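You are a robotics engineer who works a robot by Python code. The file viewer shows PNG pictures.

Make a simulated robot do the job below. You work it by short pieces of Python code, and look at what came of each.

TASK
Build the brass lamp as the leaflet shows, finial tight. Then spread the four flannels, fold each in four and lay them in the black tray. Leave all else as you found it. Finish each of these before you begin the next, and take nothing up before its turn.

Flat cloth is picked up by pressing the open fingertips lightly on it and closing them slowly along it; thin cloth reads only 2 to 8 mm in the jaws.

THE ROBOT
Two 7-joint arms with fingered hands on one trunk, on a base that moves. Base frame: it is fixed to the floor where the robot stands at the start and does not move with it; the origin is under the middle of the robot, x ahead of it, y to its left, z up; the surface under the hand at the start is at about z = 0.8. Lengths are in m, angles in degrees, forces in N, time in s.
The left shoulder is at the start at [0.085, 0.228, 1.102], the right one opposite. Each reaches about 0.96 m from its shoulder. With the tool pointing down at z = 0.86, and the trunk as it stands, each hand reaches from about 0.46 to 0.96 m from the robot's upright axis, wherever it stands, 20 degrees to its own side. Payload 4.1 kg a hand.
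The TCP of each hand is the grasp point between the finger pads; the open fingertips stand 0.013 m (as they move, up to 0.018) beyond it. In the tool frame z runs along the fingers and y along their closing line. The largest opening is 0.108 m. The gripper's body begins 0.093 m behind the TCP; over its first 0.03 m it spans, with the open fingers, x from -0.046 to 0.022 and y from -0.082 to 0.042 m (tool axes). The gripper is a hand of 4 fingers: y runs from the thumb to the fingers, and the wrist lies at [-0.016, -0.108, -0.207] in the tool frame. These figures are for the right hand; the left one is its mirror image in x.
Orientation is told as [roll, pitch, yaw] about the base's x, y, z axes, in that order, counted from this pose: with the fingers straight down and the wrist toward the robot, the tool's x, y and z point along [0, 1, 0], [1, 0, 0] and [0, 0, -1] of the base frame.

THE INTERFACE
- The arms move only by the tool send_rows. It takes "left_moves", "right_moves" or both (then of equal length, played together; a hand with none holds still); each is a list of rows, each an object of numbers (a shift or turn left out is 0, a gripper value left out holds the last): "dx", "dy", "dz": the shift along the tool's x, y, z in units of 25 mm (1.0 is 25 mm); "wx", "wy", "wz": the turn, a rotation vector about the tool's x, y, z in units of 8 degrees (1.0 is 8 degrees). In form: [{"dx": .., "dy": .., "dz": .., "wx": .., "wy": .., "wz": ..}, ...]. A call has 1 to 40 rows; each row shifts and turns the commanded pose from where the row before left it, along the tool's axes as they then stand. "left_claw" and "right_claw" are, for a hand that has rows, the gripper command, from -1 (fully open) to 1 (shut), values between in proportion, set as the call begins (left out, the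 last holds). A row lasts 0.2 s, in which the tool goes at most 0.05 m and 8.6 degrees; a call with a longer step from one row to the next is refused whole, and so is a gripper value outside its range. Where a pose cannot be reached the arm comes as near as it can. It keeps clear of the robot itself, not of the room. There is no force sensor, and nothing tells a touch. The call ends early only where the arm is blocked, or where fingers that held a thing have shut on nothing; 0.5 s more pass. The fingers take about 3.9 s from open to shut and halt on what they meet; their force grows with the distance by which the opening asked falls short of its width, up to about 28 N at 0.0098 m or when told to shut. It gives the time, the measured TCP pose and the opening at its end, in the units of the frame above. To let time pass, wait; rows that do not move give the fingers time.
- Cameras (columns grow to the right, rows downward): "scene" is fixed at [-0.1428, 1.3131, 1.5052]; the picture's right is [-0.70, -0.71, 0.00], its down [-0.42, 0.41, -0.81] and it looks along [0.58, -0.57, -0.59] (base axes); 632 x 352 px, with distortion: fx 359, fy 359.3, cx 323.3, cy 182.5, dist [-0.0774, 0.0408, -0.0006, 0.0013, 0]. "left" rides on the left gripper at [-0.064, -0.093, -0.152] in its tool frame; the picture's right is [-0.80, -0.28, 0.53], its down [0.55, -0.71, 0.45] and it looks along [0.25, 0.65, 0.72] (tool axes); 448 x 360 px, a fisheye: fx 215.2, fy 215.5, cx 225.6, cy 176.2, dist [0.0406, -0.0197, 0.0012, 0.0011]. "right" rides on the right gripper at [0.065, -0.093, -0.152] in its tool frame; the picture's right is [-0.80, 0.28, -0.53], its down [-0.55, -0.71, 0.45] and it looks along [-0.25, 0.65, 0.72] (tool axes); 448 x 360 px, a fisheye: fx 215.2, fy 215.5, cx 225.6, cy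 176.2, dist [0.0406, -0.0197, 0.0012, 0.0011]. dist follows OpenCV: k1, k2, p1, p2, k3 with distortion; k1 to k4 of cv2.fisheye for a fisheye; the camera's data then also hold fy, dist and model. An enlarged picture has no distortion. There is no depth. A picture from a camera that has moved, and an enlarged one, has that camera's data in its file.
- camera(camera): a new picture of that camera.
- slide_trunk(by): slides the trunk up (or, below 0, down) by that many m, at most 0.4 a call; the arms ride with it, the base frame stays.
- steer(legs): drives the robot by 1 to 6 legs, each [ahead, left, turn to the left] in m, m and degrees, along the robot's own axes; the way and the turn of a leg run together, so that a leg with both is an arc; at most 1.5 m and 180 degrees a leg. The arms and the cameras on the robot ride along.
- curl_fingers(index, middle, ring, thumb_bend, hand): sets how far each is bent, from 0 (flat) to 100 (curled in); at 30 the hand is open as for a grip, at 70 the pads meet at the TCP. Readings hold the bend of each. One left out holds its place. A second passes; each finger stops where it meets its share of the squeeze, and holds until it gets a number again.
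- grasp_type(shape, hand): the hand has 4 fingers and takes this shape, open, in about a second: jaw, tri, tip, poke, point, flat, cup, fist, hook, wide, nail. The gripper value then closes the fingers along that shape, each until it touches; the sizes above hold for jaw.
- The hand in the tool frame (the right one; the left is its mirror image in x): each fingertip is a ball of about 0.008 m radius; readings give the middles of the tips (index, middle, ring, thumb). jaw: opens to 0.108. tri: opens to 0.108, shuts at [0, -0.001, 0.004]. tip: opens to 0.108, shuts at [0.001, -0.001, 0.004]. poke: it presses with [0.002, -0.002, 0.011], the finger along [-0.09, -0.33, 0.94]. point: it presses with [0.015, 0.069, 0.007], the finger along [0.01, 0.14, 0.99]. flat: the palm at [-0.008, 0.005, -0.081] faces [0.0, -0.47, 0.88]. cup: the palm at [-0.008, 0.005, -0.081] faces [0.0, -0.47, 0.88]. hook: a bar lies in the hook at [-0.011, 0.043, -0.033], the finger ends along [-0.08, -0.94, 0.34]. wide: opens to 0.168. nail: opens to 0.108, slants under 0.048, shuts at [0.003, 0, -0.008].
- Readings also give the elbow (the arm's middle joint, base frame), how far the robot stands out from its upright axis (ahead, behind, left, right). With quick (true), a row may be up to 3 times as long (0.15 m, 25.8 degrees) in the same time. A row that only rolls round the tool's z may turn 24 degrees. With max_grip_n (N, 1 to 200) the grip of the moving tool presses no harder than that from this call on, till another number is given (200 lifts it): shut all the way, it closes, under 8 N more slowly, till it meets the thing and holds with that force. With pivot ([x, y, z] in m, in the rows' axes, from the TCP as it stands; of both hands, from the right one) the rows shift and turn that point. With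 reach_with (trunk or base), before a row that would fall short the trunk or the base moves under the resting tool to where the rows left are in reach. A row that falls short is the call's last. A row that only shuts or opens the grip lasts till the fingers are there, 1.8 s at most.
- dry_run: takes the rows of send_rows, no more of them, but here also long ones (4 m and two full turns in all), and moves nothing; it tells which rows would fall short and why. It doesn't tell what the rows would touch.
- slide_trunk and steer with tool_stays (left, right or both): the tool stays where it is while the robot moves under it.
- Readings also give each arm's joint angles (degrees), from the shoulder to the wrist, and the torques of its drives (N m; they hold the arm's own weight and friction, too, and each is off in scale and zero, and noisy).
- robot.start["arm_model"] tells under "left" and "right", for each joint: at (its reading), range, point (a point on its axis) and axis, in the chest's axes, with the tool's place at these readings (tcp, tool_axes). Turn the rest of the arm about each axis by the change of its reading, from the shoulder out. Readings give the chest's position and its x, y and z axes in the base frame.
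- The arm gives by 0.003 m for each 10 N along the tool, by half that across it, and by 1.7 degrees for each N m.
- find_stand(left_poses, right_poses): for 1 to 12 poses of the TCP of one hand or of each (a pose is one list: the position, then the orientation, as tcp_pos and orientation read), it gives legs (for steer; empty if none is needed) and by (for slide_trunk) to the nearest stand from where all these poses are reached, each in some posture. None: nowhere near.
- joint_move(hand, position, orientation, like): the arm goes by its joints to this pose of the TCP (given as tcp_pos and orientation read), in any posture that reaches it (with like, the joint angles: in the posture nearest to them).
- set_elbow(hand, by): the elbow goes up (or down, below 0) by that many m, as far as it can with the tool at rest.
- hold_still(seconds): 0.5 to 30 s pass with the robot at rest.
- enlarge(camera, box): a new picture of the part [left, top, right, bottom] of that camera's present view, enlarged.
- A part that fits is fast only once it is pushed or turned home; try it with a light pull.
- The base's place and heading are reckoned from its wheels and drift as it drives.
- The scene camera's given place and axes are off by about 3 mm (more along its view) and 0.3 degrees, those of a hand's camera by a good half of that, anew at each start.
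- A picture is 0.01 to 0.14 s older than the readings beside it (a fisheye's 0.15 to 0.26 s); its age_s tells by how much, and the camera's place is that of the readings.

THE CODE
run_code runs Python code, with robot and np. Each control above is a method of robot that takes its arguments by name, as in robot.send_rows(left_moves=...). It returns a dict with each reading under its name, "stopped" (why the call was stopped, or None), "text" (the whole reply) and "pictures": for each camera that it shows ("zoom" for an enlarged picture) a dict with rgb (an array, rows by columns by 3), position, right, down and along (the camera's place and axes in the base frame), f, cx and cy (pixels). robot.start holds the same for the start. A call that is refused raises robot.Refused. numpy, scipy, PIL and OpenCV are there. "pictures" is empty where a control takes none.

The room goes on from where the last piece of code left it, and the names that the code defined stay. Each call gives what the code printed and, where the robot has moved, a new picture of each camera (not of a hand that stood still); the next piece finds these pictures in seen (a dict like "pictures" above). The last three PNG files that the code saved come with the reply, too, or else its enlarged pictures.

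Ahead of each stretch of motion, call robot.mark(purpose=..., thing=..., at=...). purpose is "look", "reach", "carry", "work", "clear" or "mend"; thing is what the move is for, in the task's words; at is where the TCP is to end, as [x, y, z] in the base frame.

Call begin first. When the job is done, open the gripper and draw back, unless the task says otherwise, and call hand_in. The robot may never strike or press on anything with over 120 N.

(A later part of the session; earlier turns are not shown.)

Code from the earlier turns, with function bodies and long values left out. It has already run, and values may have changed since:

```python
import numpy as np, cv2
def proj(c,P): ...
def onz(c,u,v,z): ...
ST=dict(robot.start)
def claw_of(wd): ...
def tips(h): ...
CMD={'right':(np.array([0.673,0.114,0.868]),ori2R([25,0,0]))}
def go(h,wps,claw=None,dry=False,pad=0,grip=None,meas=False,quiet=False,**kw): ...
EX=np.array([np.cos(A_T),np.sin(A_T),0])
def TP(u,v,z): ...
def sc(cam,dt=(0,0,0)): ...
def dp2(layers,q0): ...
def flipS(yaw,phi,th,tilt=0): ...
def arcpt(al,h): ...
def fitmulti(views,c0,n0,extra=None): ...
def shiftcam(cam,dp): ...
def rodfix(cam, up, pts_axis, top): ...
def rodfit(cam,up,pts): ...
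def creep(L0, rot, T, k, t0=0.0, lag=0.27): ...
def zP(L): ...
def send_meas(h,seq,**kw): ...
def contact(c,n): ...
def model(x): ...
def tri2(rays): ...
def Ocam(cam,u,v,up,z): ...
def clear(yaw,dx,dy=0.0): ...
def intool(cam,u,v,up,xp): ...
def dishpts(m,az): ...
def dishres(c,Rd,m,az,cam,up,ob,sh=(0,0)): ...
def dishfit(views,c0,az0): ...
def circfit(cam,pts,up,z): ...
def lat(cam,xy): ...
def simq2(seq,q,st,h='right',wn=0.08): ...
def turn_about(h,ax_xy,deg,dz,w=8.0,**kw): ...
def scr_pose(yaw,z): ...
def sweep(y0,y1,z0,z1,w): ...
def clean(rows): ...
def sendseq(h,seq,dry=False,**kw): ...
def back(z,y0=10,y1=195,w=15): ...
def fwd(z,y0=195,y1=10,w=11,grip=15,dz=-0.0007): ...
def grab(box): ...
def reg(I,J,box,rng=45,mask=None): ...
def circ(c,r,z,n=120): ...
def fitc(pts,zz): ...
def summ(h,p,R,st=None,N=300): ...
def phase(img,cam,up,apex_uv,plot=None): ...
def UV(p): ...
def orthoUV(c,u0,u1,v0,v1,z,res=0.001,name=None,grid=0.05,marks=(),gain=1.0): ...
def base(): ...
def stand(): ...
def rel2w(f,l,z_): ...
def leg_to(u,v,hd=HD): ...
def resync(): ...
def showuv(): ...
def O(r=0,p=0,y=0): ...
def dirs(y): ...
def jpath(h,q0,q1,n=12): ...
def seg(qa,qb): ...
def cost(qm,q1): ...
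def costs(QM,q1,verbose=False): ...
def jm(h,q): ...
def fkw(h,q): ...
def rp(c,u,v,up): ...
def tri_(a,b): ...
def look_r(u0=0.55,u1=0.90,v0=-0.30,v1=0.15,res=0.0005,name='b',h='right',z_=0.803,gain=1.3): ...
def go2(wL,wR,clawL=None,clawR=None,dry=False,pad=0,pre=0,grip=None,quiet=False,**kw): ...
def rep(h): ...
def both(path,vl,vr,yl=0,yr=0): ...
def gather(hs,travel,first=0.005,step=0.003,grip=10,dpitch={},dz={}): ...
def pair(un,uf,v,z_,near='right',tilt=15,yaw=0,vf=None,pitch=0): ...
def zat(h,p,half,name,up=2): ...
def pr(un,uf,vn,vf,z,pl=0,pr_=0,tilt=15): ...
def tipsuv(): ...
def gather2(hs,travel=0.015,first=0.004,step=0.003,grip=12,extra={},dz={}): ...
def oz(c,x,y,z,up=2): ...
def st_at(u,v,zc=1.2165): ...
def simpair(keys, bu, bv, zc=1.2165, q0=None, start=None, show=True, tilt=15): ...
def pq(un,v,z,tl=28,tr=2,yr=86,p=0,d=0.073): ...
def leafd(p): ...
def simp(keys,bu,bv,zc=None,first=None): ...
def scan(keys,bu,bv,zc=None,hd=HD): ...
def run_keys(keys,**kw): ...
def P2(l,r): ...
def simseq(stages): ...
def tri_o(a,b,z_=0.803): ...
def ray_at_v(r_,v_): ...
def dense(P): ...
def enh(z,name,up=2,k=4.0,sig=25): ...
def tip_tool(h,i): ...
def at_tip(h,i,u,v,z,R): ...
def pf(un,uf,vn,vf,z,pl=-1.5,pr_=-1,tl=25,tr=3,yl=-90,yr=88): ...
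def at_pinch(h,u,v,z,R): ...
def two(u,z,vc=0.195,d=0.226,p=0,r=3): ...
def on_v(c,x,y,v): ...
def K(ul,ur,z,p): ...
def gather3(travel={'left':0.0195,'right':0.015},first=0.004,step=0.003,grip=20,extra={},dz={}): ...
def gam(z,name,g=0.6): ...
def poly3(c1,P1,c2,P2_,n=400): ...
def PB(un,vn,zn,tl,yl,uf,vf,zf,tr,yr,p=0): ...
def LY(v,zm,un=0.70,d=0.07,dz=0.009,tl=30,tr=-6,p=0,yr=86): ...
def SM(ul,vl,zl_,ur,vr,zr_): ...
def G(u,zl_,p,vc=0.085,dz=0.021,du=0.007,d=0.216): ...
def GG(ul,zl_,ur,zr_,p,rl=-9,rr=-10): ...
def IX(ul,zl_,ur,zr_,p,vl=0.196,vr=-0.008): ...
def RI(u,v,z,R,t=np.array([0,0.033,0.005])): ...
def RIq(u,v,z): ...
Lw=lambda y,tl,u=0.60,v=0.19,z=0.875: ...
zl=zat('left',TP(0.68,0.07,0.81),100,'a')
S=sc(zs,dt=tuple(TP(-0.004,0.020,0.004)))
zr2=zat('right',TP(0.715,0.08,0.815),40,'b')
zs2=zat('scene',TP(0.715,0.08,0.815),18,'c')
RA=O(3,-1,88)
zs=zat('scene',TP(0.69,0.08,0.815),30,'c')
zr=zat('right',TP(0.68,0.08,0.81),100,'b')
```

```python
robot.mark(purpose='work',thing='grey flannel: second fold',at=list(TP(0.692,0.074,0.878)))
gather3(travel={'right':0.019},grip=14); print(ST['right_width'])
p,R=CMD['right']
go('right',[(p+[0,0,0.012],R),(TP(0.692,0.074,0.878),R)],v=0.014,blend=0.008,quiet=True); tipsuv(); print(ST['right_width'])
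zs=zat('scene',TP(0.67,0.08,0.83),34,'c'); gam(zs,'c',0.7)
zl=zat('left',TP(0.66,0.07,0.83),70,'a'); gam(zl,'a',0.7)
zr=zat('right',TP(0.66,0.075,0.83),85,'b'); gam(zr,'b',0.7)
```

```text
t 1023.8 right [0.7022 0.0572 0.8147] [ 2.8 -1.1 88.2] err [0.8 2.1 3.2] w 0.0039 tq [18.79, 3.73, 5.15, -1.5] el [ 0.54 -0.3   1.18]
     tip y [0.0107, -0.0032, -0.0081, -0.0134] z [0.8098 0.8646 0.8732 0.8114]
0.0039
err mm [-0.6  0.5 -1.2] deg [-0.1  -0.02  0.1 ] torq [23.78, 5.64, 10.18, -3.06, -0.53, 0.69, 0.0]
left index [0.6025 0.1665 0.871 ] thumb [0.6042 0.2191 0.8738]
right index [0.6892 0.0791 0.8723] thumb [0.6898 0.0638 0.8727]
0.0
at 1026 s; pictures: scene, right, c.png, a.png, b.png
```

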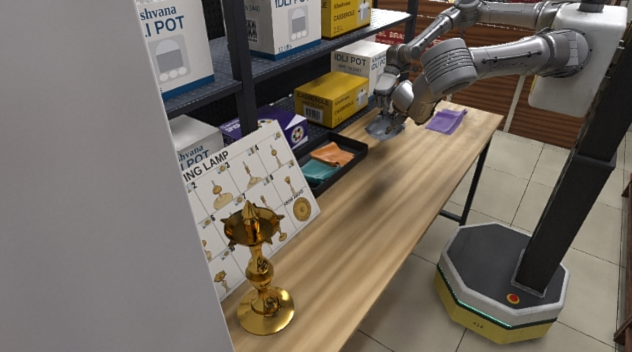

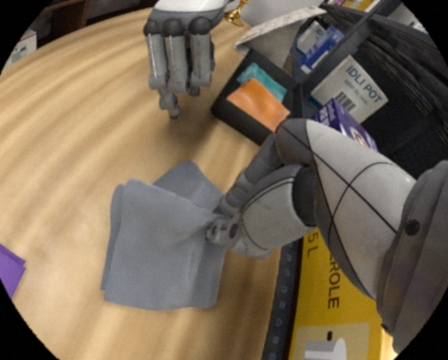

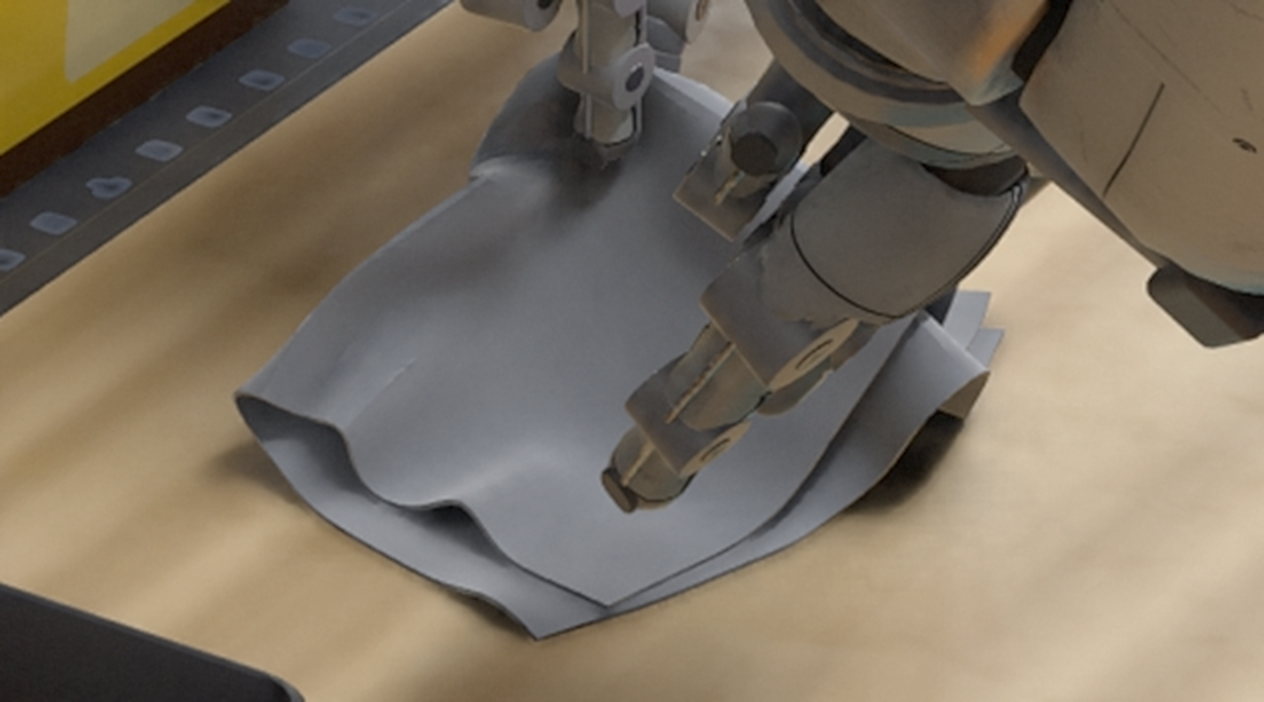

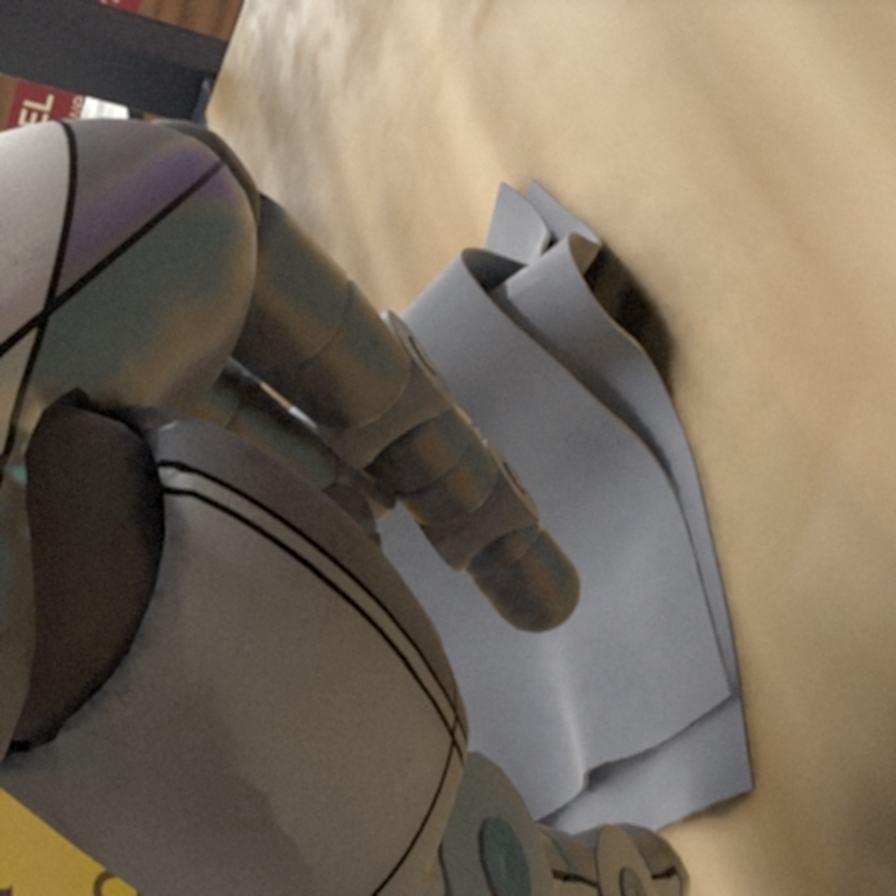

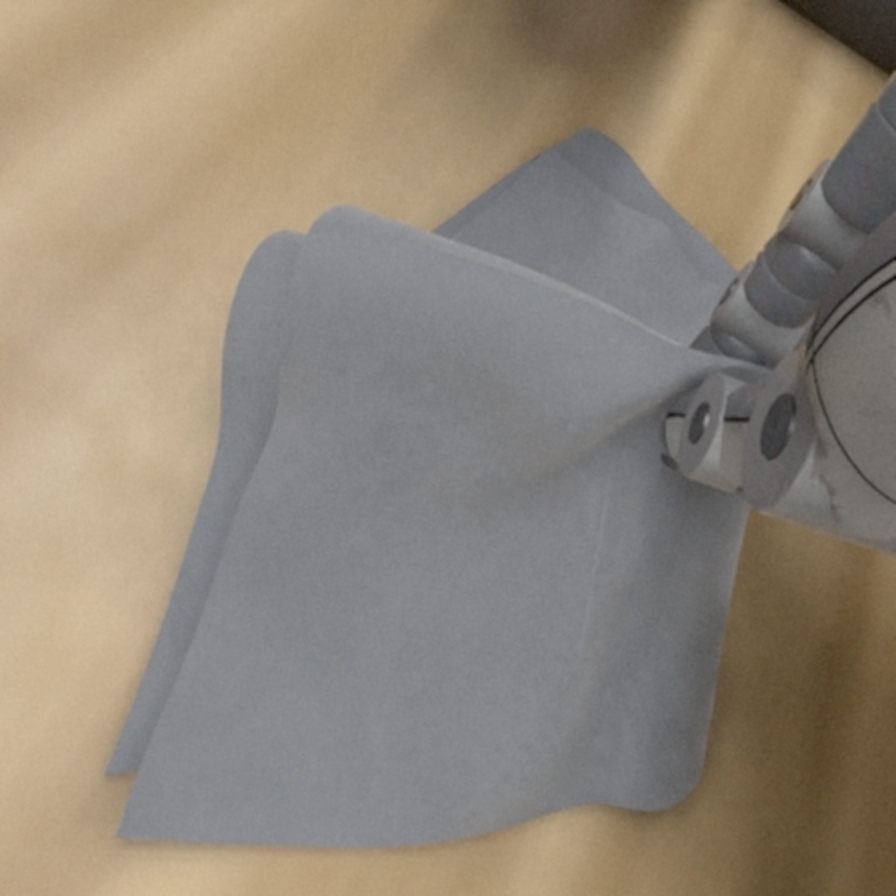

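```python
S=sc(zs,dt=tuple(TP(-0.004,0.020,0.004)))
print('outer',tri_(rp(zl,466,250,2),rp(zr,340,207,2)))
print('inner',tri_(rp(zl,574,235,2),rp(zr,280,232,2)), tri_(rp(S,988,370,2),rp(zr,280,232,2)))
print('botR',tri_(rp(zl,533,180,2),rp(zr,106,773,2)),'topR',tri_(rp(zl,503,183,2),rp(zr,117,836,2)))
print('botL',tri_(rp(zl,751,790,2),rp(zr,590,128,2)),'topL',tri_(rp(zl,731,694,2),rp(zr,552,147,2)))
print('outer edge R side',poly3(zr,[(310,232),(292,320),(270,430),(230,520)],zl,[(466,250),(480,250),(510,258),(535,262),(550,240),(525,200),(503,183)]))
print('outer edge L side', [oz(zl,x,y,z) for x,y,z in [(475,280,0.835),(540,335,0.822),(630,425,0.812)]])
for x,y in [(440,235),(540,275),(620,312),(690,345)]:
    r=rp(zr,x,y,2); print([np.round(UV(onz(zr,(x+0.5)/2-0.5,(y+0.5)/2-0.5,z)),3) for z in (0.85,0.865,0.88)])
```

```text
outer (array([0.6032, 0.0756, 0.8597]), np.float64(3.3))
inner (array([0.5929, 0.0757, 0.8377]), np.float64(3.3)) (array([0.5946, 0.074 , 0.8426]), np.float64(2.4))
botR (array([ 0.6253, -0.0163,  0.7995]), np.float64(0.7)) topR (array([ 0.6329, -0.0239,  0.8036]), np.float64(0.7))
botL (array([0.6447, 0.1784, 0.8026]), np.float64(1.3)) topL (array([0.6367, 0.1611, 0.805 ]), np.float64(1.6))
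outer edge R side [[(array([0.6033, 0.0703, 0.857 ]), np.float64(0.7), array([466., 250.]))], [(array([0.6098, 0.0571, 0.8472]), np.float64(0.0), array([477., 250.]))], [(array([0.6163, 0.0437, 0.8231]), np.float64(0.0), array([537., 260.]))], [(array([0.619 , 0.0275, 0.8123]), np.float64(0.0), array([550., 239.]))]]
outer edge L side [array([0.6272, 0.0423, 0.835 ]), array([0.6269, 0.0604, 0.822 ]), array([0.6218, 0.0956, 0.812 ])]
[array([0.625, 0.088, 0.85 ]), array([0.626, 0.079, 0.865]), array([0.626, 0.07 , 0.88 ])]
[array([0.649, 0.092, 0.85 ]), array([0.648, 0.082, 0.865]), array([0.646, 0.073, 0.88 ])]
[array([0.67 , 0.093, 0.85 ]), array([0.667, 0.084, 0.865]), array([0.664, 0.074, 0.88 ])]
[array([0.689, 0.094, 0.85 ]), array([0.684, 0.085, 0.865]), array([0.68 , 0.076, 0.88 ])]
at 1026 s; pictures: none, as the robot has not moved
```

```python
RB=O(44,0,-90)
robot.mark(purpose='reach',thing='grey flannel',at=list(TP(0.620,0.073,0.833)))
wp=[at_pinch('left',0.565,0.115,0.885,O(38,0,-90)),at_pinch('left',0.572,0.073,0.878,RB),at_pinch('left',0.620,0.072,0.833,RB)]
go('left',wp,dry=True,v=0.025,blend=0.015)
go('left',wp,claw=claw_of(0.052),v=0.02,blend=0.015,quiet=True); tipsuv()
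zs=zat('scene',TP(0.64,0.08,0.83),30,'c'); gam(zs,'c',0.7)
zl=zat('left',TP(0.64,0.07,0.83),90,'a'); gam(zl,'a',0.7)
zr=zat('right',TP(0.64,0.075,0.83),85,'b'); gam(zr,'b',0.7)
```

```text
9 rows: every row is in reach
left fingertips at the last pose, as now bent (base frame): [[0.602, 0.162, 0.832], [0.564, 0.186, 0.879], [0.57, 0.191, 0.898], [0.592, 0.213, 0.835]]
err mm [0.7 2.1 0.5] deg [-0.1  -0.02 -0.1 ] torq [13.8, 11.29, 8.46, 5.57, -0.74, 0.4, -0.04]
left index [0.622  0.0394 0.833 ] thumb [0.6223 0.1053 0.8364]
right index [0.6896 0.0796 0.8721] thumb [0.6902 0.0642 0.8725]
at 1029 s; pictures: scene, left, c.png, a.png, b.png
```

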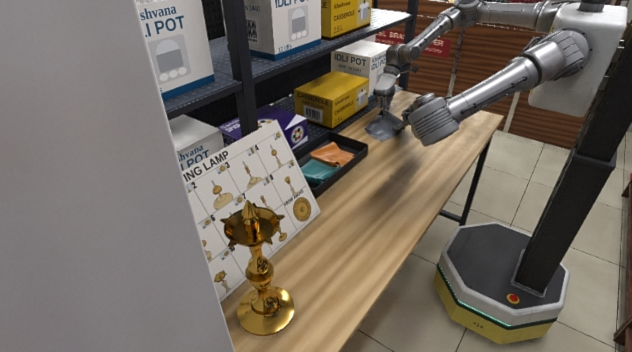

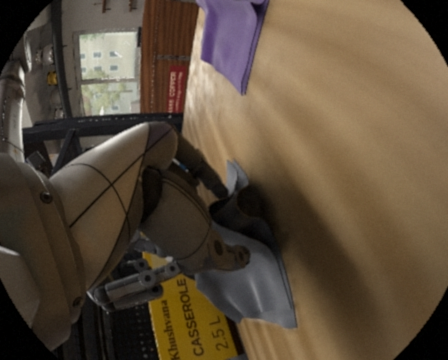

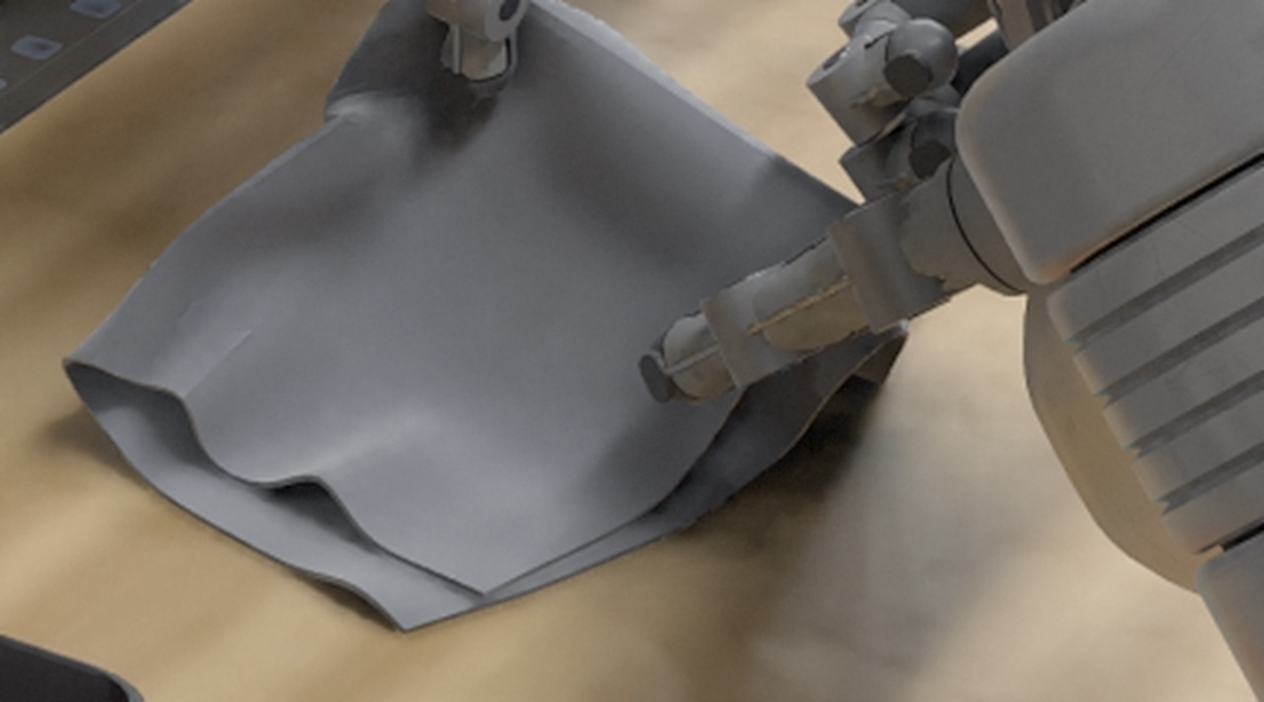

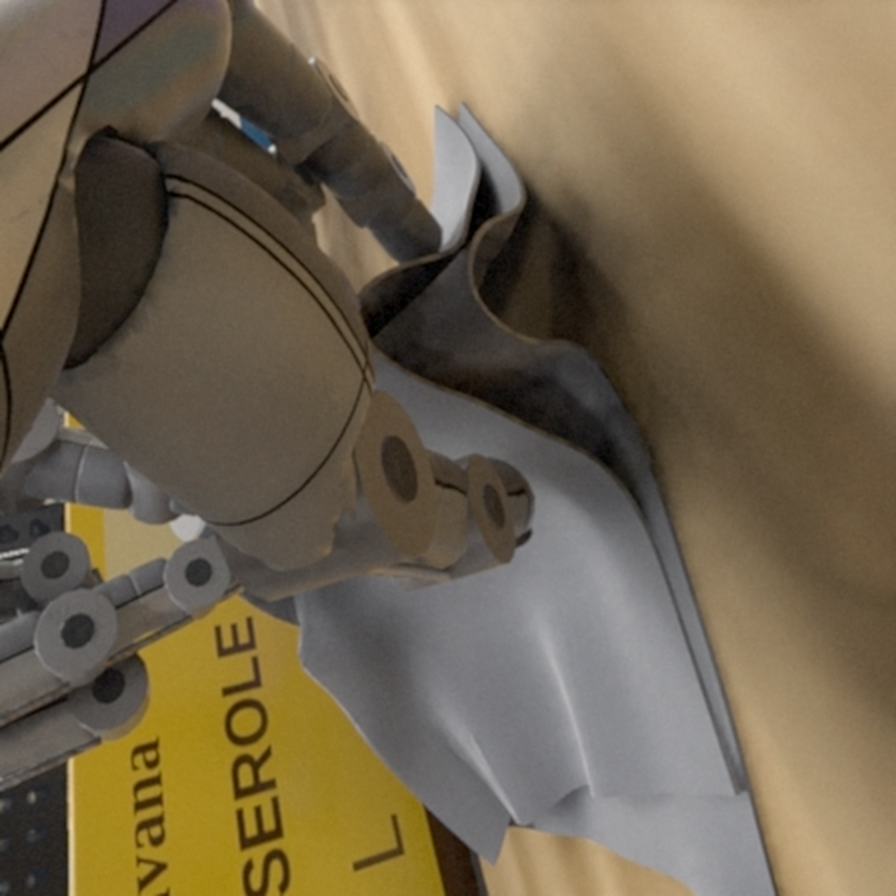

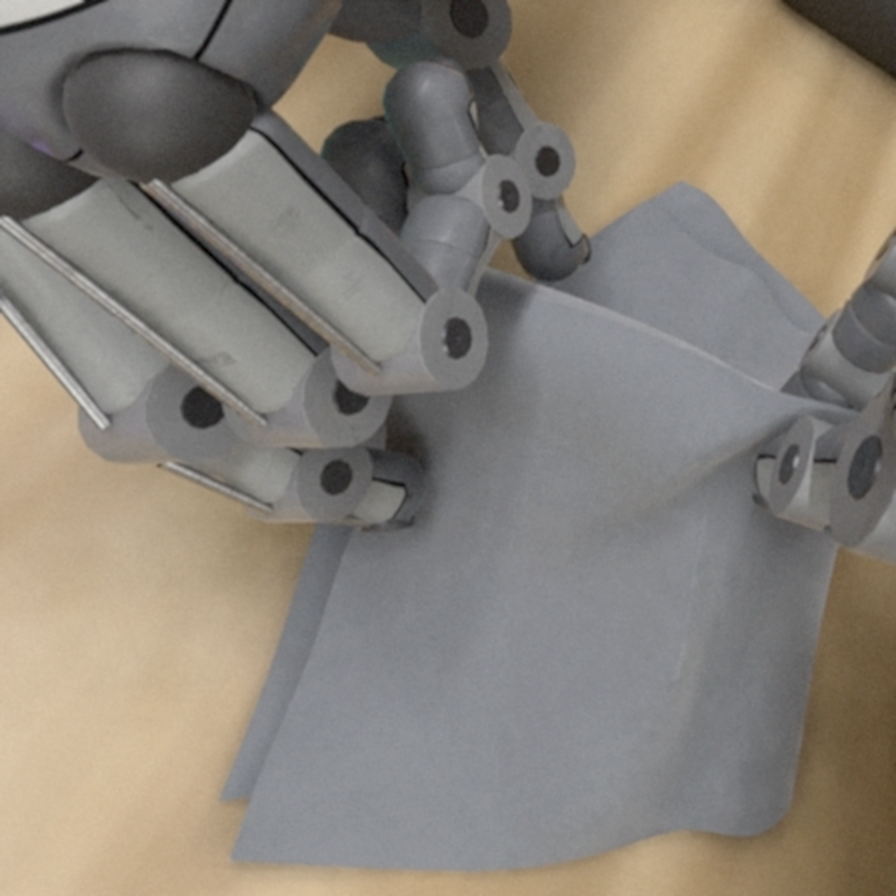

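```python
S=sc(zs,dt=tuple(TP(-0.004,0.020,0.004)))
print('inner end',tri_(rp(zl,471,268,2),rp(S,905,328,2)))
t=tips('left'); print('thumb in scene',(proj(S,[t[3]])[0]+0.5)*2,'tips in left',(proj(zl,[t[0],t[3]])+0.5)*2)
print('cam',UV(zl['position']))
for nm,pts in dict(inner=[(520,205),(490,225),(471,268),(490,315),(540,340),(600,365)],outer=[(478,170),(455,248),(400,265),(362,300),(375,348),(470,400),(600,462)]).items():
    out=[]
    for x,y in pts:
        o,d=rp(zl,x,y,2); u0=0.597 if nm=='inner' else 0.608
        s=(u0-UV(o)[0])/(d[:2]@EX[:2]); out.append(np.round(UV(o+s*d),3))
    print(nm,out)
```

```text
inner end (array([0.595, 0.068, 0.837]), np.float64(2.9))
thumb in scene [696.1259 378.0568] tips in left [[410.9166 243.6001]
 [486.9059 506.6588]]
cam [0.4669 0.165  0.9002]
inner [array([0.597, 0.052, 0.816]), array([0.597, 0.057, 0.825]), array([0.597, 0.068, 0.833]), array([0.597, 0.079, 0.833]), array([0.597, 0.086, 0.825]), array([0.597, 0.093, 0.816])]
outer [array([0.608, 0.03 , 0.815]), array([0.608, 0.053, 0.829]), array([0.608, 0.056, 0.843]), array([0.608, 0.064, 0.854]), array([0.608, 0.076, 0.854]), array([0.608, 0.09 , 0.838]), array([0.608, 0.107, 0.818])]
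at 1029 s; pictures: none, as the robot has not moved
```

```python
robot.mark(purpose='work',thing='grey flannel: second fold',at=list(TP(0.622,0.071,0.831)))
go('left',[at_pinch('left',0.622,0.071,0.830,RB)],claw=1,grip=14,pad=9,quiet=True); tipsuv(); print(ST['left_width'])
zs=zat('scene',TP(0.64,0.08,0.83),30,'c'); gam(zs,'c',0.7)
zl=zat('left',TP(0.62,0.07,0.83),70,'a'); gam(zl,'a',0.55)
zr=zat('right',TP(0.64,0.075,0.83),85,'b'); gam(zr,'b',0.7)
```

```text
err mm [0.6 2.5 0.6] deg [-0.1  -0.02 -0.1 ] torq [14.55, 10.07, 8.01, 5.61, -0.63, 0.46, -0.03]
left index [0.622  0.0671 0.8301] thumb [0.6234 0.084  0.831 ]
right index [0.6897 0.0796 0.8721] thumb [0.6903 0.0642 0.8725]
0.0
at 1031 s; pictures: scene, left, c.png, a.png, b.png
```

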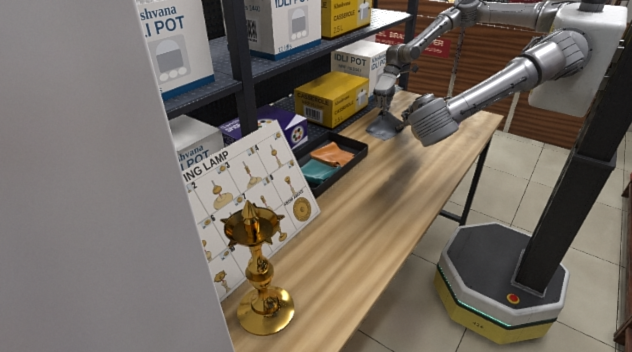

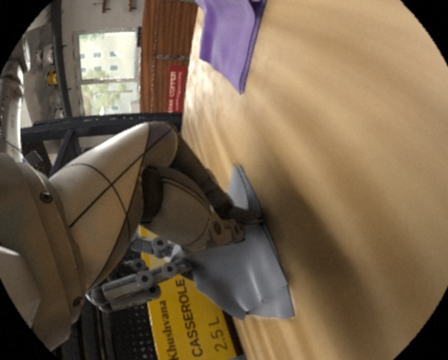

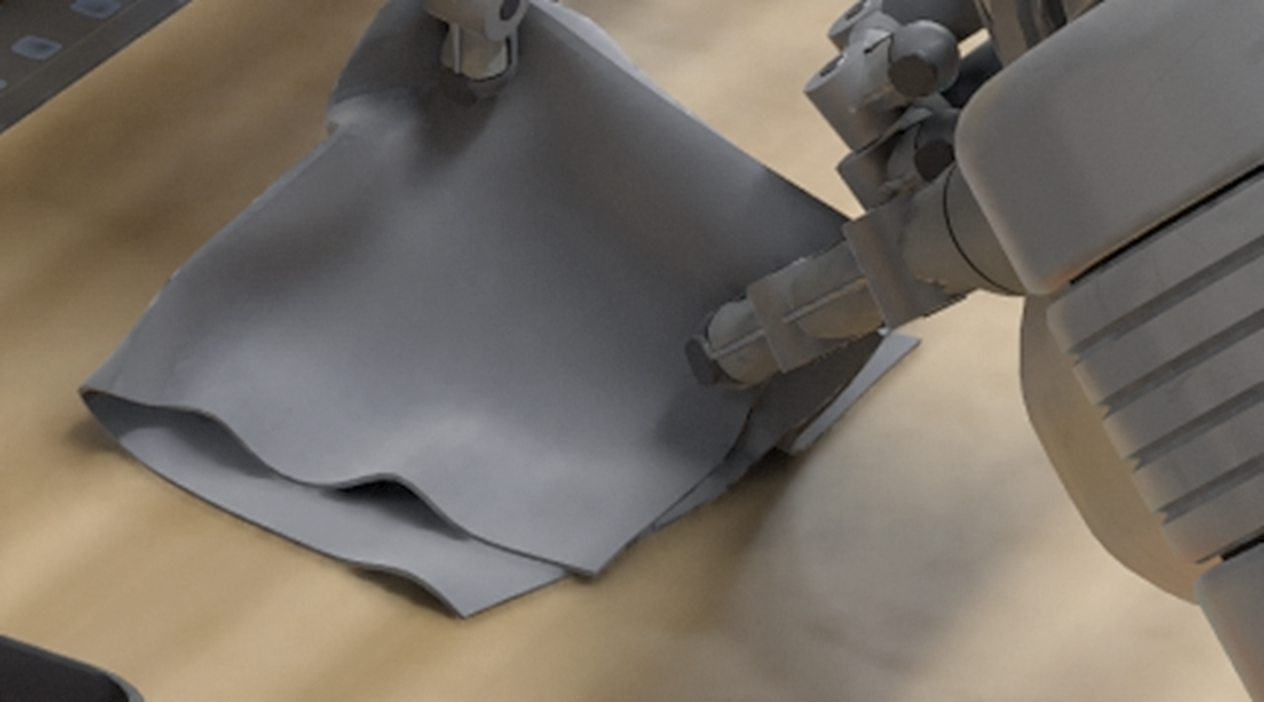

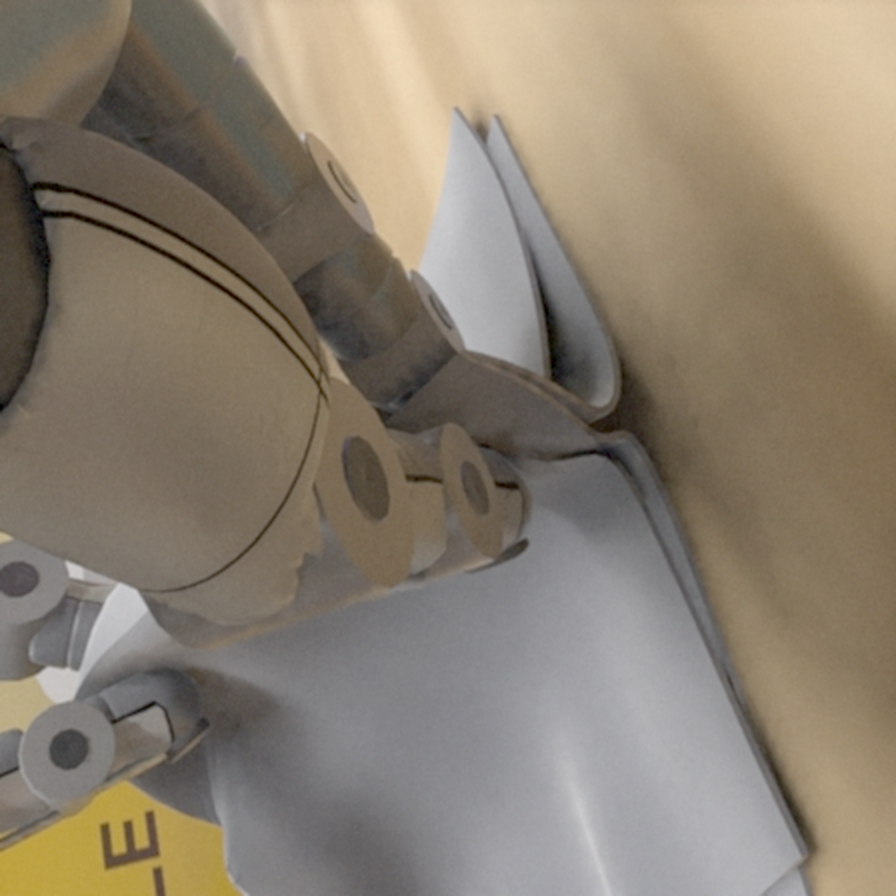

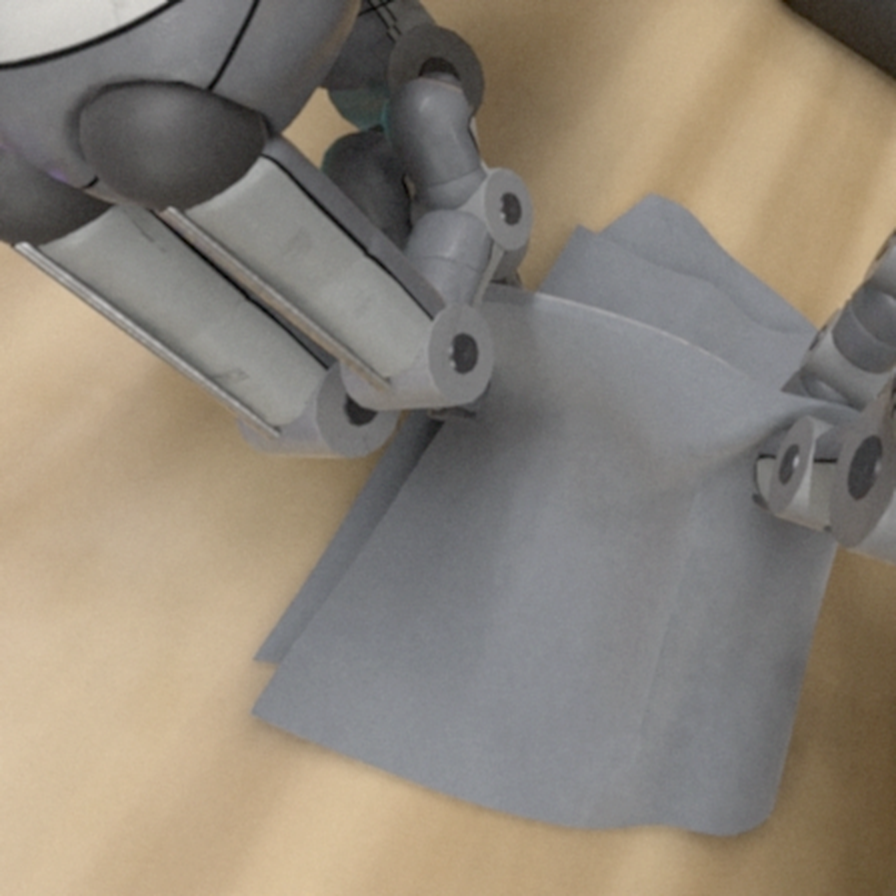

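```python
robot.mark(purpose='work',thing='grey flannel: second fold',at=list(TP(0.66,0.075,0.93)))
keys=[PB(0.617,0.073,0.868,34,-90,0.692,0.074,0.888,3,88),PB(0.617,0.074,0.924,30,-90,0.692,0.075,0.940,-1,87)]
run_keys(keys,v=0.014,blend=0.01,quiet=True); tipsuv(); print(ST['left_width'],ST['right_width'])
zs=zat('scene',TP(0.66,0.075,0.87),36,'c'); gam(zs,'c',0.7)
zl=zat('left',TP(0.64,0.07,0.87),90,'a'); gam(zl,'a',0.6)
zr=zat('right',TP(0.65,0.075,0.87),85,'b'); gam(zr,'b',0.7)
```

```text
left index [0.617  0.0699 0.9239] thumb [0.6186 0.0868 0.9245]
right index [0.6896 0.0825 0.9381] thumb [0.69   0.0672 0.9388]
0.0 0.0
at 1034 s; pictures: scene, right, left, c.png, a.png, b.png
```

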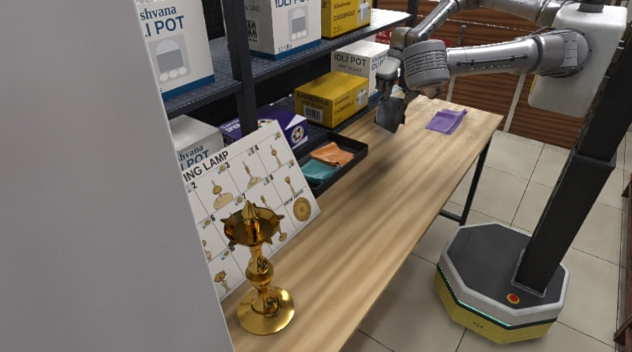

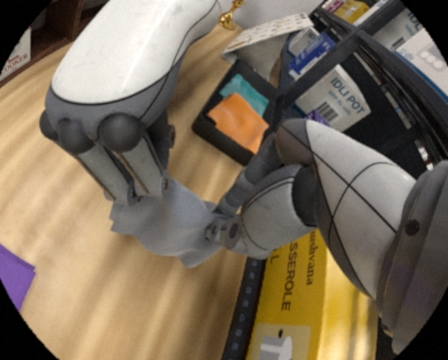

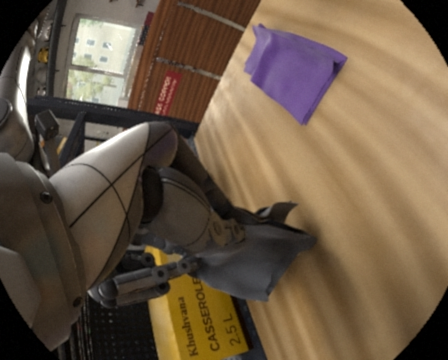

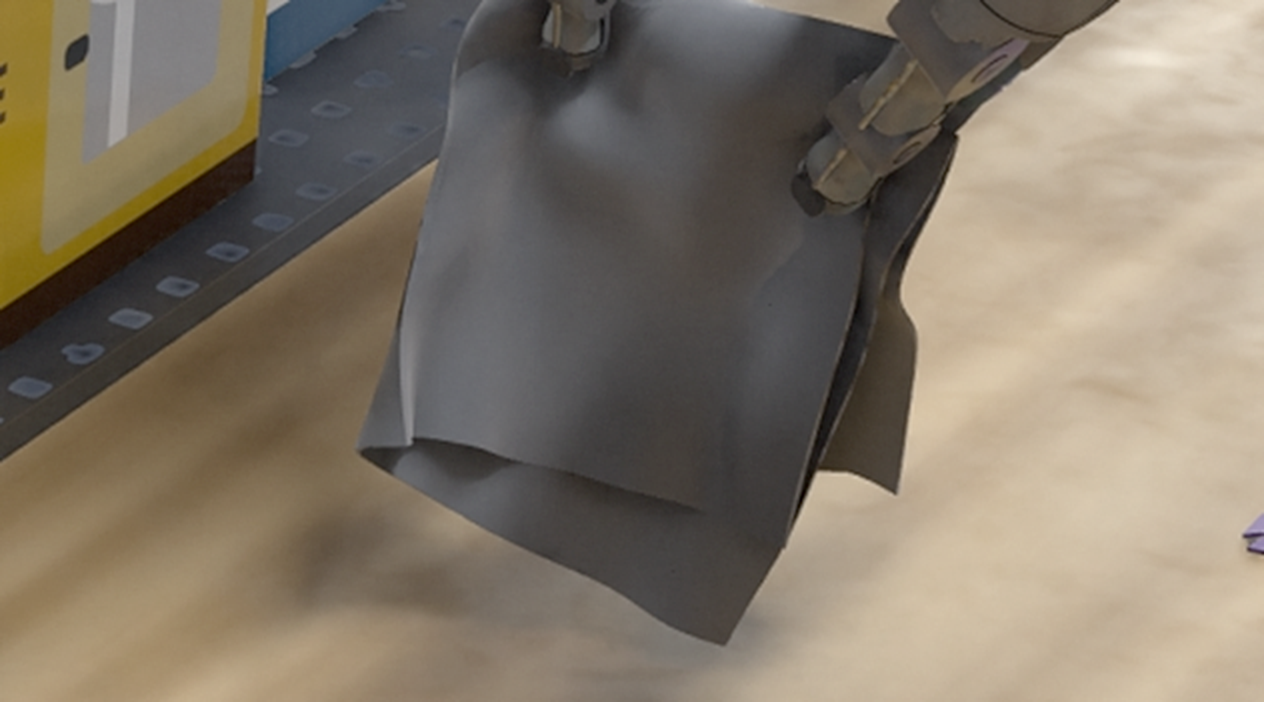

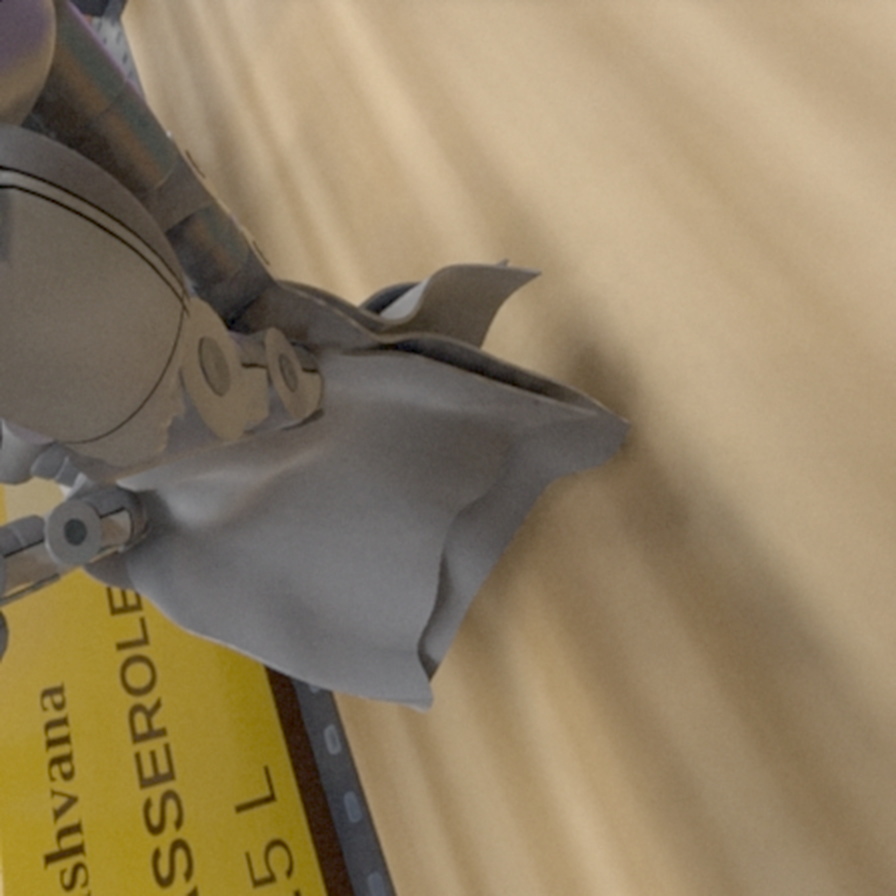

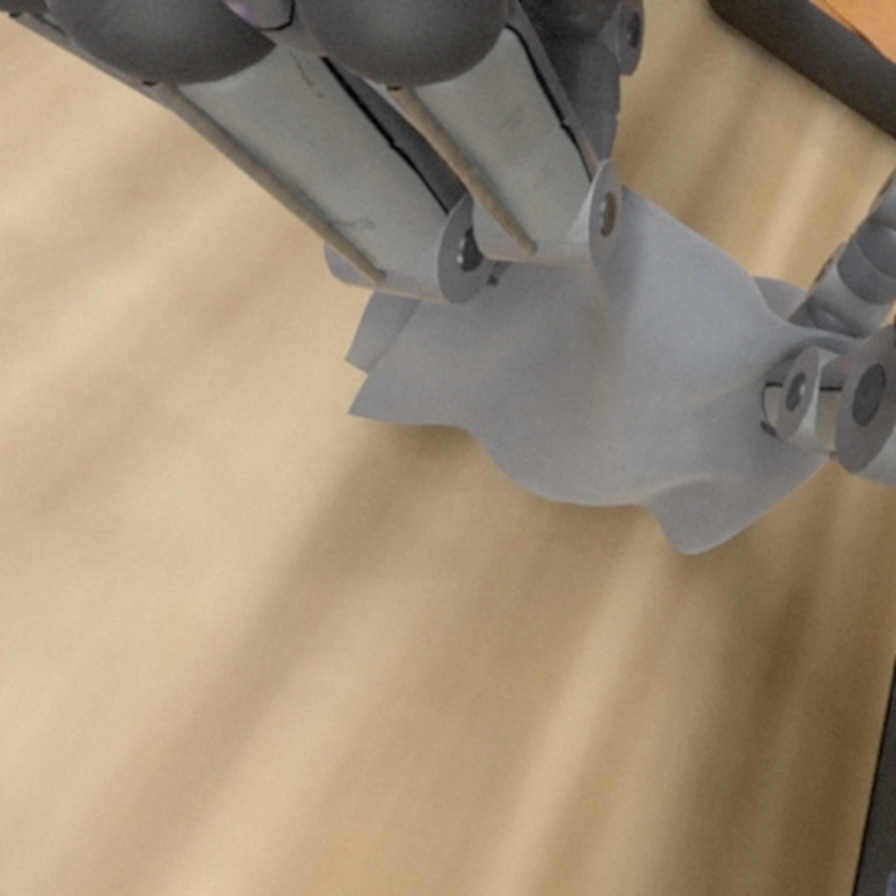

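```python
S=sc(zs,dt=tuple(TP(-0.004,0.020,0.004)))
print('inner L',tri_(rp(S,725,645,2),rp(zl,630,420,2)),'outer L',tri_(rp(S,785,545,2),rp(zl,590,405,2)))
print('inner R',tri_(rp(zr,346,358,2),rp(zl,540,272,2)),'outer R',tri_(rp(zr,350,412,2),rp(zl,505,262,2)))
print('crease L',tri_(rp(S,360,452,2),rp(zl,430,708,2)))
zs2=zat('scene',TP(0.73,0.46,0.82),45,'c'); gam(zs2,'c',0.7)
zr2=zat('right',TP(0.73,0.44,0.82),45,'b'); gam(zr2,'b',0.7)
zs3=zat('scene',TP(0.66,0.075,0.94),22,'a'); gam(zs3,'a',0.7)
```

```text
inner L (array([0.6246, 0.097 , 0.8099]), np.float64(1.7)) outer L (array([0.6122, 0.0986, 0.841 ]), np.float64(1.6))
inner R (array([0.6019, 0.0632, 0.8402]), np.float64(0.2)) outer R (array([0.6108, 0.052 , 0.8382]), np.float64(0.1))
crease L (array([0.7054, 0.1373, 0.8512]), np.float64(3.4))
at 1034 s; pictures: c.png, b.png, a.png
```

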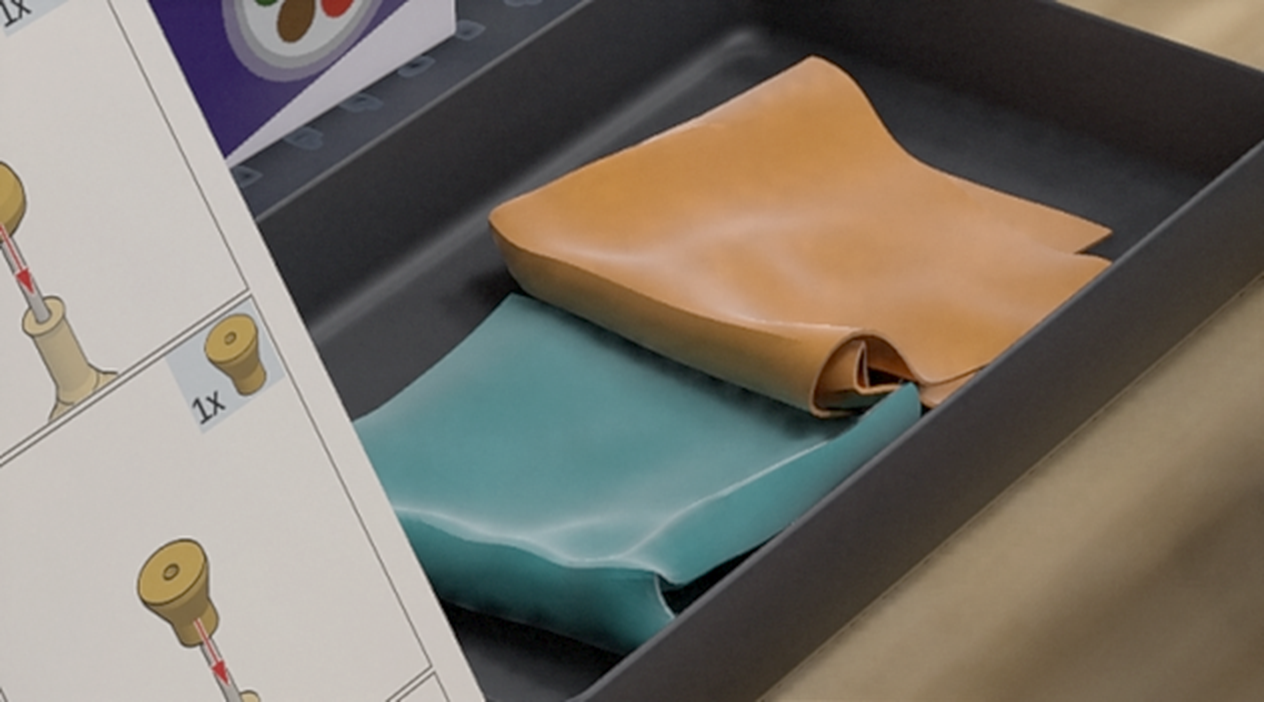

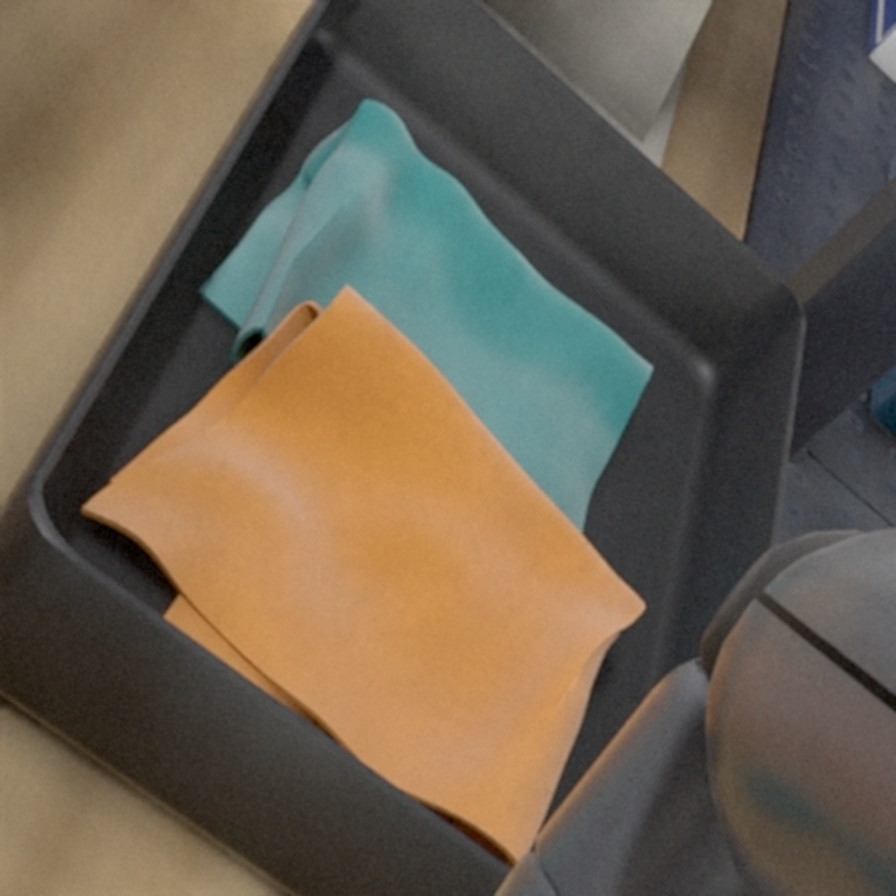

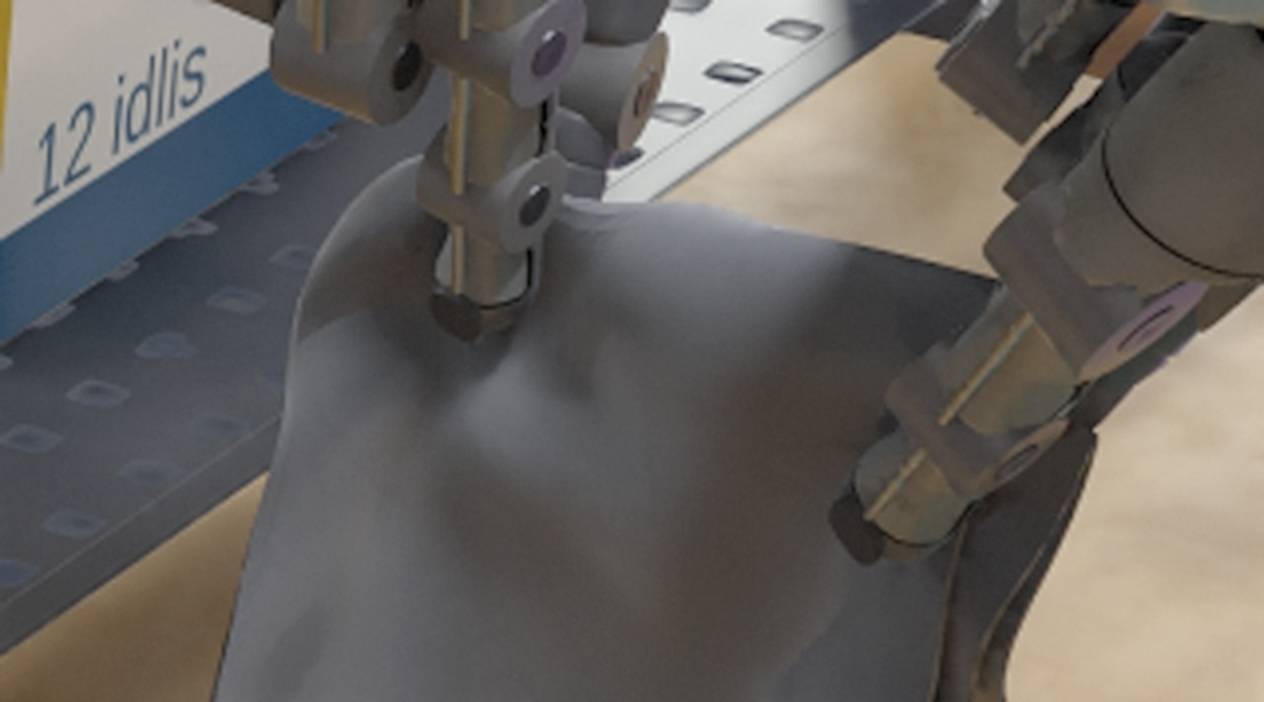

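```python
def LG(v,zm,p,un=0.692,tl=30,tr=-6): return LY(v,zm,un=un,d=0.074,dz=0.008,tl=tl,tr=tr,p=p)
k0=[LG(0.075,0.966,-6,un=0.692-(0.085-0.0674))]
lay=[LG(0.385,0.925,-18),LG(0.44,0.912,-18),LG(0.49,0.89,-15),LG(0.522,0.866,-12),LG(0.540,0.848,-10),LG(0.585,0.852,-8)]
simseq([(0.0674,-0.0601,k0),(0.085,0.33,[LG(0.335,0.966,-6)]+lay)])
```

```text
base 0.0674 -0.0601
   left [0.672 0.073 0.962] e 0.000 m 13 q [ 74.  70. -96. 124.  40. -16.   4.] el [0.41 0.47 1.26] wr [0.58 0.2  1.14]
   right [0.748 0.077 0.978] e 0.000 m 44 q [ 93.  21. -86.  77. 100. -47. -17.] el [ 0.55 -0.29  1.26] wr [ 0.74 -0.01  1.2 ]
base 0.085 0.33
   left [0.69  0.333 0.962] e 0.000 m 19 q [ 69.  52. -84. 122.  36. -34.  10.] el [0.49 0.78 1.18] wr [0.6  0.46 1.14]
   left [0.69  0.384 0.921] e 0.000 m 22 q [ 54.  58. -78. 118.  30. -16.   6.] el [0.43 0.83 1.13] wr [0.6  0.54 1.07]
   left [0.69  0.439 0.908] e 0.000 m 26 q [ 53.  65. -81. 118.  33.  -8.   3.] el [0.41 0.86 1.15] wr [0.6  0.6  1.05]
   left [0.69  0.489 0.886] e 0.000 m 27 q [ 56.  69. -88. 116.  35.  -3.  -1.] el [0.39 0.88 1.18] wr [0.6  0.64 1.04]
   left [0.69  0.521 0.862] e 0.000 m 29 q [ 57.  70. -92. 113.  35.  -0.  -3.] el [0.39 0.88 1.18] wr [0.6  0.67 1.02]
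   left [0.69  0.539 0.844] e 0.000 m 31 q [ 57.  71. -94. 112.  35.   1.  -4.] el [0.39 0.88 1.18] wr [0.6  0.68 1.01]
   left [0.69  0.584 0.848] e 0.000 m 33 q [  63.   74. -103.  110.   34.    6.   -3.] el [0.38 0.89 1.22] wr [0.6  0.72 1.02]
   right [0.766 0.337 0.978] e 0.000 m 46 q [ 82.  38. -76.  91.  94. -54. -21.] el [ 0.55 -0.02  1.23] wr [0.75 0.25 1.2 ]
   right [0.766 0.388 0.936] e 0.000 m 47 q [ 84.  24. -79.  80.  87. -63. -17.] el [0.56 0.07 1.21] wr [0.76 0.35 1.17]
   right [0.766 0.443 0.923] e 0.000 m 38 q [ 84.  15. -78.  71.  86. -64. -18.] el [0.56 0.13 1.19] wr [0.76 0.4  1.15]
   right [0.766 0.493 0.901] e 0.000 m 31 q [ 82.   8. -76.  62.  84. -61. -20.] el [0.55 0.17 1.17] wr [0.76 0.44 1.13]
   right [0.766 0.525 0.878] e 0.000 m 25 q [ 80.   2. -75.  55.  83. -58. -23.] el [0.54 0.2  1.15] wr [0.76 0.46 1.1 ]
   right [0.766 0.543 0.86 ] e 0.000 m 22 q [ 79.  -1. -74.  49.  83. -55. -26.] el [0.53 0.22 1.14] wr [0.76 0.47 1.08]
   right [0.766 0.588 0.864] e 0.000 m 11 q [ 83. -12. -70.  30.  87. -55. -36.] el [0.5  0.29 1.15] wr [0.75 0.51 1.08]
at 1034 s; pictures: none, as the robot has not moved
```

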